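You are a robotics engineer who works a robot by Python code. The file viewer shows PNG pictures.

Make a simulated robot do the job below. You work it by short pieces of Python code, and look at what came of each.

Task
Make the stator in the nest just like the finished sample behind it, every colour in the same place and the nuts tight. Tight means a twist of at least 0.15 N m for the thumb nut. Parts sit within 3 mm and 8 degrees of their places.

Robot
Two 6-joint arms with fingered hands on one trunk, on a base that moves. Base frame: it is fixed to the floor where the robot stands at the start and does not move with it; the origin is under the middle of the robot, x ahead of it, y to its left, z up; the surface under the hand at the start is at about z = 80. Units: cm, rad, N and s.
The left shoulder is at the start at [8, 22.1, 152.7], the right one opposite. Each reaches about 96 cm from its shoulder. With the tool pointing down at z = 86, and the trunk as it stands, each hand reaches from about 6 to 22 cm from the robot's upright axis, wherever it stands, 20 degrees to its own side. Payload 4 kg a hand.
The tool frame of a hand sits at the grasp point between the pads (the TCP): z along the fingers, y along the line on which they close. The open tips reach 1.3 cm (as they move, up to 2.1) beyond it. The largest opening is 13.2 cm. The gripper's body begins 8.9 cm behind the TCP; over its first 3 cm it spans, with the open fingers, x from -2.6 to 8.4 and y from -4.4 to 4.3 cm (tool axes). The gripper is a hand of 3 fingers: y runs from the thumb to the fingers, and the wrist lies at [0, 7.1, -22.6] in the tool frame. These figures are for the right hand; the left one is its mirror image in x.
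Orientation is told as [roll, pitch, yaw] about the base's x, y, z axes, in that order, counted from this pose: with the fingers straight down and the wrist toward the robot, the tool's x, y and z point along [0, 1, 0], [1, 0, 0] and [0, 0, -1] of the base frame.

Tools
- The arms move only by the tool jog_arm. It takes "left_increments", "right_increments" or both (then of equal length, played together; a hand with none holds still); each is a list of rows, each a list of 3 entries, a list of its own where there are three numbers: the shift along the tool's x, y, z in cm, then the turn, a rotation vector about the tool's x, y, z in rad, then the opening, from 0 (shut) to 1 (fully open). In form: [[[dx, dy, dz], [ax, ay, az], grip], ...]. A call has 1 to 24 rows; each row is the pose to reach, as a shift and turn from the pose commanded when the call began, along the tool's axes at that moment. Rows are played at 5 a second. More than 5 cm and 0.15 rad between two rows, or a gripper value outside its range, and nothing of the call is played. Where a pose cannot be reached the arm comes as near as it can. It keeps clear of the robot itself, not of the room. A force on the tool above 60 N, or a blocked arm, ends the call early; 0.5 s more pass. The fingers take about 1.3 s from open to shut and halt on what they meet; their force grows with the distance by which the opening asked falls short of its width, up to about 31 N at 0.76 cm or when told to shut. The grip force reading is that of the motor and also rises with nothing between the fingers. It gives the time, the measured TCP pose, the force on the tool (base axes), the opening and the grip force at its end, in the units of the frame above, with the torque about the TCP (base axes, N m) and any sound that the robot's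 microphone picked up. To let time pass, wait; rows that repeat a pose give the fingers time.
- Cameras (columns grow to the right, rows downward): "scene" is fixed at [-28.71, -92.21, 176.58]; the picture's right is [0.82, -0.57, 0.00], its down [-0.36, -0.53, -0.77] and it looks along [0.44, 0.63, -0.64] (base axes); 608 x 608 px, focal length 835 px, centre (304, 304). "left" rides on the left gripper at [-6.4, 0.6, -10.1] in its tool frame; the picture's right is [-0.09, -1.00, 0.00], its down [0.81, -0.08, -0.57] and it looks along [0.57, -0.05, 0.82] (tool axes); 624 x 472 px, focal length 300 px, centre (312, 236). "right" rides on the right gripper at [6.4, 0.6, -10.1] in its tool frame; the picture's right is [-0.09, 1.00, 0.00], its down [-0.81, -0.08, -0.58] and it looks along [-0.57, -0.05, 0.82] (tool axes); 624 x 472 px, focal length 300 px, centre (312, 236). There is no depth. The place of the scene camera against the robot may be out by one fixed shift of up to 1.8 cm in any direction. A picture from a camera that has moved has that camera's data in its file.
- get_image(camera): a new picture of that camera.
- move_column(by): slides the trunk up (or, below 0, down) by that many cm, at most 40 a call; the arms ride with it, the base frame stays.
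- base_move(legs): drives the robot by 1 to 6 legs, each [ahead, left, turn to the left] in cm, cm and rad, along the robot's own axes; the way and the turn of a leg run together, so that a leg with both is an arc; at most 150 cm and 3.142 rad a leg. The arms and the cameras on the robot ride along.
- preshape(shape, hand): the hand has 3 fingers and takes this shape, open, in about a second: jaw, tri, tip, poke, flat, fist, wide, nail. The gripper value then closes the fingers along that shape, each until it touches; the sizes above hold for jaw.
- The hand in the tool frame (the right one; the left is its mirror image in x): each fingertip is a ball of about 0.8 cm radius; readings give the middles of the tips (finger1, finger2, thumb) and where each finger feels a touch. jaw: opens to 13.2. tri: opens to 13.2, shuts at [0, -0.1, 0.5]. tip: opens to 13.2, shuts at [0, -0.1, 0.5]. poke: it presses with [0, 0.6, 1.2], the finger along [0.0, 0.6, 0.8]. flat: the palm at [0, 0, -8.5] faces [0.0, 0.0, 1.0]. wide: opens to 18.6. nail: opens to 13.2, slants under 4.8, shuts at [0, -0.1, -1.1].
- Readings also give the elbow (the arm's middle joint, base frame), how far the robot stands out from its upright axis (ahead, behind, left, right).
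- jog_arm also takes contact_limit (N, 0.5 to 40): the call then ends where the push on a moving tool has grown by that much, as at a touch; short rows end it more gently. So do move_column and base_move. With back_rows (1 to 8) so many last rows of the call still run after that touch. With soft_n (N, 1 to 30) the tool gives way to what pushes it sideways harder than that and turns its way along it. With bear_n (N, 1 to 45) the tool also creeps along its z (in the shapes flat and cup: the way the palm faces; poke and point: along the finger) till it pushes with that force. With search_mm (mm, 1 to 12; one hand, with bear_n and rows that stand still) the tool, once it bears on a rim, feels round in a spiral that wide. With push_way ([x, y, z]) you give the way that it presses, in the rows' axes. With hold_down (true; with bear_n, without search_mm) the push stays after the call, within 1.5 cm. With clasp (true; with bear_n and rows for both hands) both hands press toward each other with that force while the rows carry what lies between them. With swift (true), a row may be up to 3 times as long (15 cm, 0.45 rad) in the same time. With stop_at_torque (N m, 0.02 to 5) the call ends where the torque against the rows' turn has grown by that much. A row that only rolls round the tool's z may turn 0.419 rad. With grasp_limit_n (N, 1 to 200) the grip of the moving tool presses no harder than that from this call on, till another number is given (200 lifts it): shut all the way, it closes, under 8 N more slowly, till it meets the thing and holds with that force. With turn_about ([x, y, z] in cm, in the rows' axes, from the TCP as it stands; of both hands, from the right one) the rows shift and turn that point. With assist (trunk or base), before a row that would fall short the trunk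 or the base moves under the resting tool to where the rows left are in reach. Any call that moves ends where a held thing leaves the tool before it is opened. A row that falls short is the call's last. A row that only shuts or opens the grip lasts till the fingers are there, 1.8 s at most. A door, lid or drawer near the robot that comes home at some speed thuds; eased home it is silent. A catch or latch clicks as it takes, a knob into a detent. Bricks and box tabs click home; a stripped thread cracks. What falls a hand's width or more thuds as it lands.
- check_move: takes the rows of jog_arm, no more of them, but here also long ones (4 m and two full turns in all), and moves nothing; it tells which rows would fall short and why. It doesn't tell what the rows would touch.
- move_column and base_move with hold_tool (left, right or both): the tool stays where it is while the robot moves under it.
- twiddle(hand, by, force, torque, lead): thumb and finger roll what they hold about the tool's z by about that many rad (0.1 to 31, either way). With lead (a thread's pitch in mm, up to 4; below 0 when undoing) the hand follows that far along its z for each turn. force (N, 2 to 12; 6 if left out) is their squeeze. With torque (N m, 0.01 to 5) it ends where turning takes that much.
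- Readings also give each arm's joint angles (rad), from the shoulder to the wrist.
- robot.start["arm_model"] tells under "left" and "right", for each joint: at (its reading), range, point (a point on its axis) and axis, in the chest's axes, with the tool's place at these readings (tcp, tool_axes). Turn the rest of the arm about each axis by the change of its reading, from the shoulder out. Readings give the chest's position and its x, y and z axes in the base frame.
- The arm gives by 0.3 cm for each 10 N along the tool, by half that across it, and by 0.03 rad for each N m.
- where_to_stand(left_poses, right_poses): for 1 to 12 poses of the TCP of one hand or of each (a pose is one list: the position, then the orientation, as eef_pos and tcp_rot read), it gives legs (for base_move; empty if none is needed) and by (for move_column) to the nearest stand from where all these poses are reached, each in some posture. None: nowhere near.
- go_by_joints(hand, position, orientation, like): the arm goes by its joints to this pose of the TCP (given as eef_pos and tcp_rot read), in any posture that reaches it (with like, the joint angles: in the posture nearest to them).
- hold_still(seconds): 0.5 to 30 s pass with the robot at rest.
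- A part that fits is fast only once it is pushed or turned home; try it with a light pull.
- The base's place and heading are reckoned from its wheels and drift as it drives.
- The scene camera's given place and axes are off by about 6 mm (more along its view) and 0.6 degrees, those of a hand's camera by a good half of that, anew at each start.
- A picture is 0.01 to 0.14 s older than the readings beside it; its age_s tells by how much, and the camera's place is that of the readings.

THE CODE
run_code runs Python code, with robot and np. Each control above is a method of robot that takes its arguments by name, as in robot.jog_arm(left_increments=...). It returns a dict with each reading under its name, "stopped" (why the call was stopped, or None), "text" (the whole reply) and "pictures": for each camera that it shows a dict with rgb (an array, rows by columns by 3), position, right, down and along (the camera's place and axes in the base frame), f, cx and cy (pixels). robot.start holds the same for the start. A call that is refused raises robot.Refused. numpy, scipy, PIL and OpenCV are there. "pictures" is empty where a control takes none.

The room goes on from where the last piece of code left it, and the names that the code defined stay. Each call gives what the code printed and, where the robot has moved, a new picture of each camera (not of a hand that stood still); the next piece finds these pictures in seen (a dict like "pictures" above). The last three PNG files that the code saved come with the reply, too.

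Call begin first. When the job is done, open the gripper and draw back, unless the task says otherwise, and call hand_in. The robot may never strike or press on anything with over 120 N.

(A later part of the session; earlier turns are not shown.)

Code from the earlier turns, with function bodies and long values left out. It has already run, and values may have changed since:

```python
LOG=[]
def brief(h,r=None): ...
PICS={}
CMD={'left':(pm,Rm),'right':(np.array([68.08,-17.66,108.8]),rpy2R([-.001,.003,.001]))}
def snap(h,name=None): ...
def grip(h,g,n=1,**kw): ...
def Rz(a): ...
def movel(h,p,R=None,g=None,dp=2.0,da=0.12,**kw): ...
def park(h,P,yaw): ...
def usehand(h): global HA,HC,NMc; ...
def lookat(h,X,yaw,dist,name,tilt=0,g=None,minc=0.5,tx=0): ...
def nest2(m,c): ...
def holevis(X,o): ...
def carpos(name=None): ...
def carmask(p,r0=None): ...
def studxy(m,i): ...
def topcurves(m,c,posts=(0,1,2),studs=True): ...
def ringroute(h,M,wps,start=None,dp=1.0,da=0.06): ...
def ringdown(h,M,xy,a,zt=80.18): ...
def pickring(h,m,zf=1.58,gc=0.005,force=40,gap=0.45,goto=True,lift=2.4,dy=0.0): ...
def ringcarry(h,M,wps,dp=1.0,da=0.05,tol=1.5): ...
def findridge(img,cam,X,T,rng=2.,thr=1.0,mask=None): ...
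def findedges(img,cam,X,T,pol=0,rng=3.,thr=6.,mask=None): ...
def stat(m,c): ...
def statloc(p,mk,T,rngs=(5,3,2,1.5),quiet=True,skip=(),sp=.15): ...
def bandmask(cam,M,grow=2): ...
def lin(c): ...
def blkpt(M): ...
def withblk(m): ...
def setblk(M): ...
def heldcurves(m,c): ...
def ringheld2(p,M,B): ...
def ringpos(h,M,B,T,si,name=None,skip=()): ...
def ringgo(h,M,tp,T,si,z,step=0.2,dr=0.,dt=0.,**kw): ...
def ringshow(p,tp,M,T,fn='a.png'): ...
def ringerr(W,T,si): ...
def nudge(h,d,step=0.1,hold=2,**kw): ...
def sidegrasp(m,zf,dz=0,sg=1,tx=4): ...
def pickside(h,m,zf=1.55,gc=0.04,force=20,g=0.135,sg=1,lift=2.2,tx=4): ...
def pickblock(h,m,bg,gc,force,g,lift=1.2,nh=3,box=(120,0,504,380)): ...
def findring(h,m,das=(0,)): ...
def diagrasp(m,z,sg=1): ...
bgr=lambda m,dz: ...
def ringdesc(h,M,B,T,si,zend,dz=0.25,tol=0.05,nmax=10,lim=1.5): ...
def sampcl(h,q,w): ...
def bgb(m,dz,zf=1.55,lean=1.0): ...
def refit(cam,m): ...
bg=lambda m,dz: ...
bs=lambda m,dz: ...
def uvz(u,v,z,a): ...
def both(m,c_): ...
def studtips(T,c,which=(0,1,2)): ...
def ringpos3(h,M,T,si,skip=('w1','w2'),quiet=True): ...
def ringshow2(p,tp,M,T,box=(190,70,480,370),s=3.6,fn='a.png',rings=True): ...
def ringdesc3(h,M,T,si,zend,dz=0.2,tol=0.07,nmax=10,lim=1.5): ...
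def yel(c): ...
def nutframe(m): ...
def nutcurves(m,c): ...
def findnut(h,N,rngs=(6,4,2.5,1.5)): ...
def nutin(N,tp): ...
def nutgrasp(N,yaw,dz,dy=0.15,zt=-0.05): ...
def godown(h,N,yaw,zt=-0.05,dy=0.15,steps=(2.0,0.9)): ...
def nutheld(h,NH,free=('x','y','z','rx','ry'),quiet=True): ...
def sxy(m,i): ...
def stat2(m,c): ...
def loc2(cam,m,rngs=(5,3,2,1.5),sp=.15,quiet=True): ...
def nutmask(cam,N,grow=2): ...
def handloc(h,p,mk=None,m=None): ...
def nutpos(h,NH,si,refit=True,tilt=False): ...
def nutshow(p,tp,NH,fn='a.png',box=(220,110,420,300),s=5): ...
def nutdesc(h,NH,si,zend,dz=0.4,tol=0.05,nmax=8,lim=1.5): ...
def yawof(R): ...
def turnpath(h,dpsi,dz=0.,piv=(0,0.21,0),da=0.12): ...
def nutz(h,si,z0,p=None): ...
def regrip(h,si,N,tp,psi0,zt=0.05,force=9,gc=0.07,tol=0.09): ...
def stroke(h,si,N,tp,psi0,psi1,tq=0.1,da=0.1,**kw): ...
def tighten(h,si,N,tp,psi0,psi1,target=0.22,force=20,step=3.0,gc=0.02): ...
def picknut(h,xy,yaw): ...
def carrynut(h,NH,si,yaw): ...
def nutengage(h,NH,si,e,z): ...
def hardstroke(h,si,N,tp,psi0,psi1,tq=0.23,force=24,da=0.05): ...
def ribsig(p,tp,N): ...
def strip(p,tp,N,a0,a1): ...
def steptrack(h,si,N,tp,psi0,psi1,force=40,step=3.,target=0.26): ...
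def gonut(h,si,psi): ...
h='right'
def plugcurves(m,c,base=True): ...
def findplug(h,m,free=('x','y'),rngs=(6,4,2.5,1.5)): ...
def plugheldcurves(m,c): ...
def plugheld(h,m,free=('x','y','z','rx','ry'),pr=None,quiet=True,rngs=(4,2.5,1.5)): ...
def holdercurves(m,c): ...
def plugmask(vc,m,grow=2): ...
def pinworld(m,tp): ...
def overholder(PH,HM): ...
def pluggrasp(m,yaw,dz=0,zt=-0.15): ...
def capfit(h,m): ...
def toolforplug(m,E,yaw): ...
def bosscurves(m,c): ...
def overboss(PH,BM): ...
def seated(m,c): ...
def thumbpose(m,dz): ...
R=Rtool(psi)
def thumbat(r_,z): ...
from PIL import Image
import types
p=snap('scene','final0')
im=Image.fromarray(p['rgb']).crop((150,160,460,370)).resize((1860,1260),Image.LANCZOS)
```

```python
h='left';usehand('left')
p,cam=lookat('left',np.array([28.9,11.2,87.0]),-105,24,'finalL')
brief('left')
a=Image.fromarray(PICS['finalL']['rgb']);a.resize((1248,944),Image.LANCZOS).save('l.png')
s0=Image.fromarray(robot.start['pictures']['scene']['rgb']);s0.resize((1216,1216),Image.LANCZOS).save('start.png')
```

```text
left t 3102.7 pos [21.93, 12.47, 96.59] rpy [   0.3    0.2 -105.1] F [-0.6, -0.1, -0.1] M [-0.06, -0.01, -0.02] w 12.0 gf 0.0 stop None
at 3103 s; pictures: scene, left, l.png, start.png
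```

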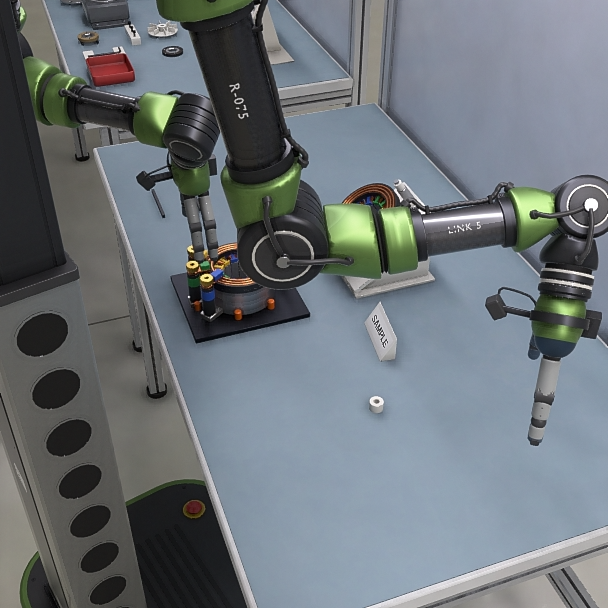

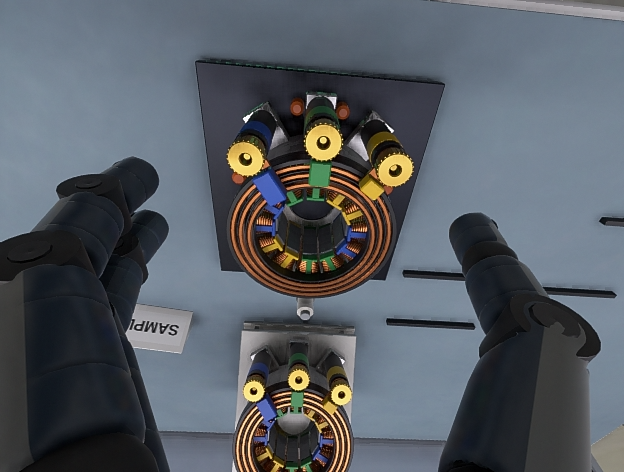

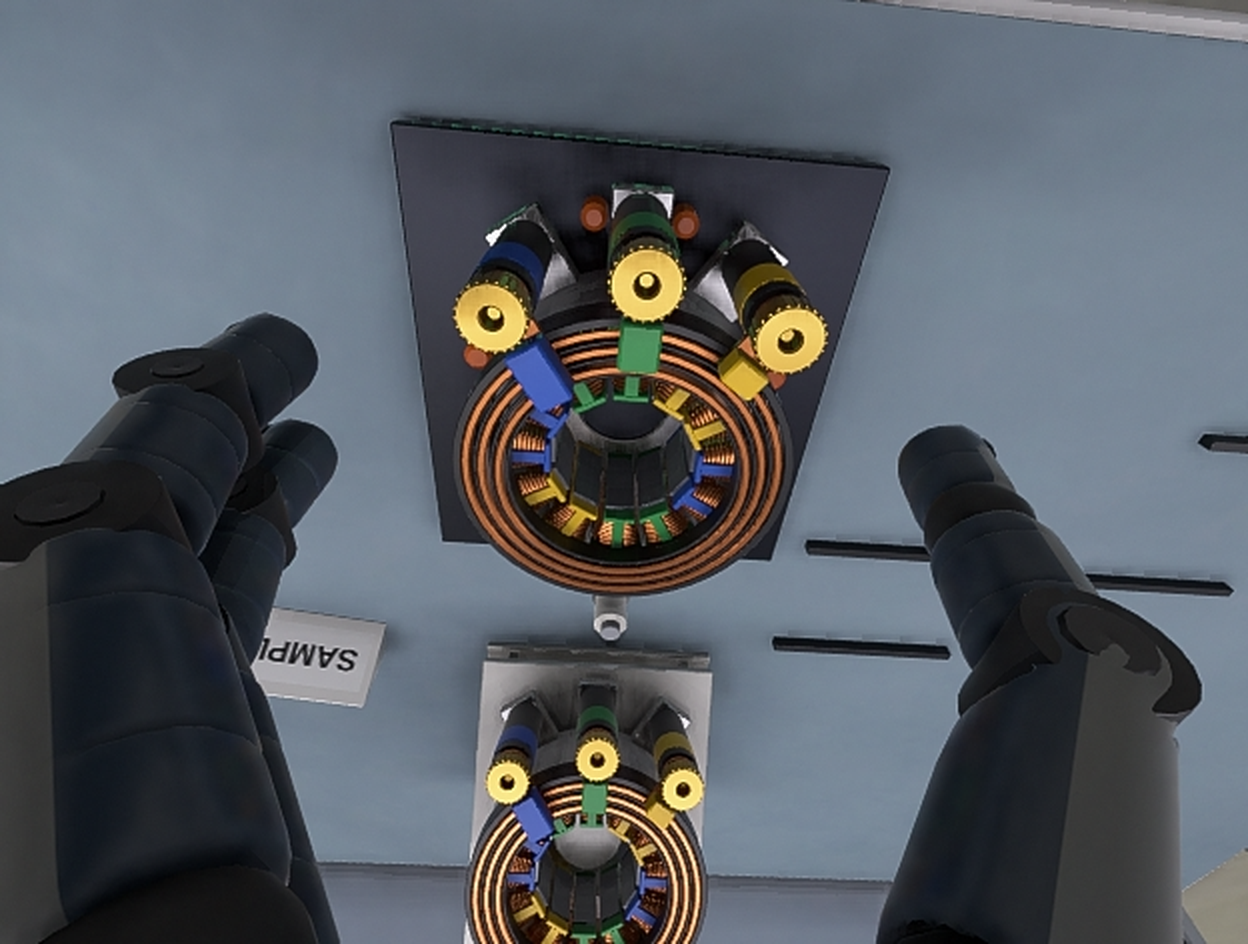

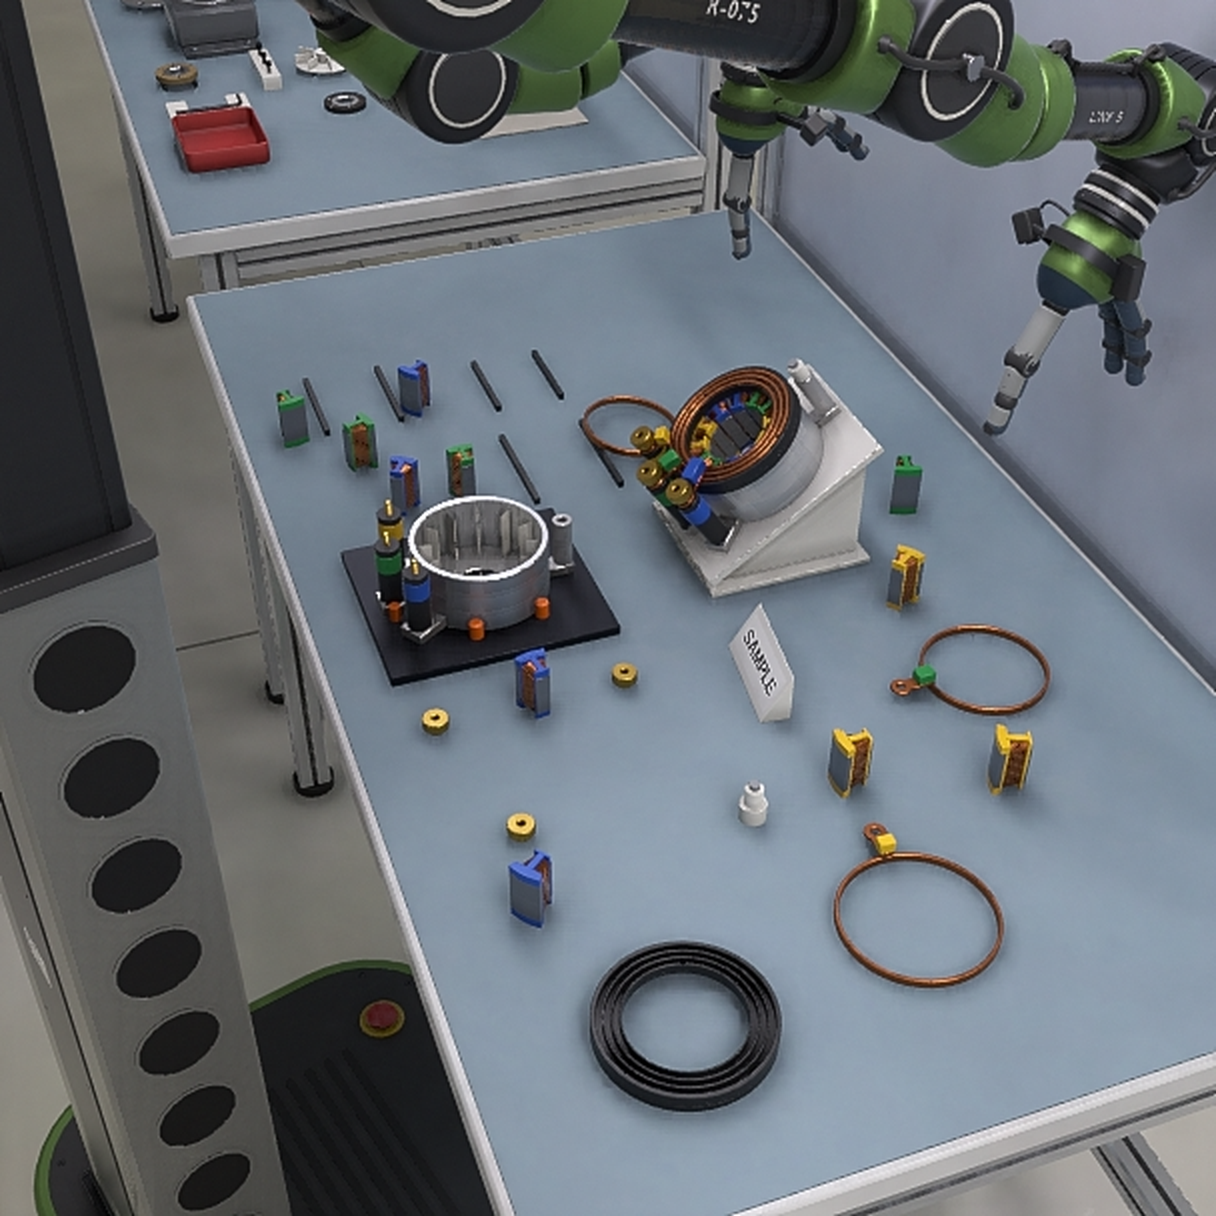

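```python
r=movel('left',CMD['left'][0]+[0,0,6.0],dp=1.5);brief('left')
park('left',(36,68,100),-80);r=grip('left',1.0,2);brief('left');brief('right')
r=robot.hold_still(seconds=2);print(r['text'][-600:])
heard=[l for e in LOG for l in (e if isinstance(e,str) else str(e)).split('\\n') if 'heard' in l]
print(len(heard),[x[:120] for x in heard[-8:]])
```

```text
>> ['left hand out of reach, approached as far as the arm can: row 2 (row 2: joint 5 at its end (1 is at the shoulder); short by 1.5 cm and 0.0 rad)']
  stop/dev: None [ 0.152 -0.064 -4.573  0.028 -0.138 -0.056]
left t 3103.8 pos [21.93, 12.43, 98.01] rpy [   0.2    0.1 -105.1] F [0.9, -0.2, -0.2] M [0.0, 0.0, 0.03] w 12.0 gf 0.1 stop None
left t 3110.1 pos [36.29, 68.28, 99.62] rpy [ -0.2  -0.2 -80. ] F [-0.3, -0.7, -0.5] M [0.01, 0.02, -0.03] w 13.2 gf 0.1 stop None
right t 3110.1 pos [38.36, -47.88, 100.58] rpy [-0.2  0.1 40. ] F [0.1, 0.3, 0.6] M [0.0, -0.01, -0.01] w 13.17 gf 0.1 stop None
ight_wrist_force: [0.7, 0.5, -1.1]
right_mean force: [-0.05, -0.1, 0.12]
right_moment: [0.01, 0.01, 0.01]
right_grip_width: 13.17
right_grip_force: 0.1
right_shape: jaw
right_fingertips: [[1.18, 7.41, 0.61], [-1.15, 7.35, 0.47], [0.03, -7.52, 0.49]]
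right_joint angles: [0.527, 0.079, 0.0, 1.655, -0.7, -1.909, -1.412]
right_elbow: [13.69, -25.67, 121.51]
trunk travel left (down, up): [-83.6, 0.4]
robot x, y, heading: [0.5, -0.34, -0.009]
stands out: [50.3, 29.0, 77.5, 53.7]
chest position: [0.68, -0.36, 158.37]
chest axes: [[1.0, -0.0068, -0.0018], [0.0068, 1.0, -0.0005], [0.0018, 0.0005, 1.0]]
4 ['heard: thud', 'stopped in row 4 (left hand): the held thing left the tool; the commanded pose is now the measured one", \'t\': 256.6, \'le', 'heard: snap', 'stopped in row 10 (right hand): the force on the tool changed by as much as was asked; the commanded pose now lies on th']
at 3112 s; pictures: scene, left
```

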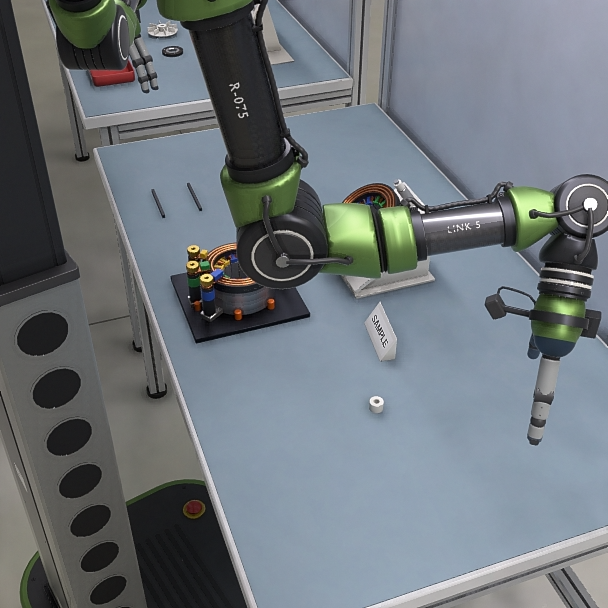

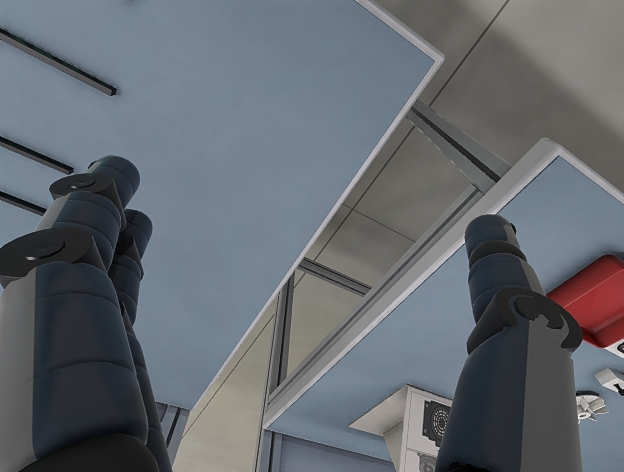

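Request:
hand_in()

```text
Handed in.
```

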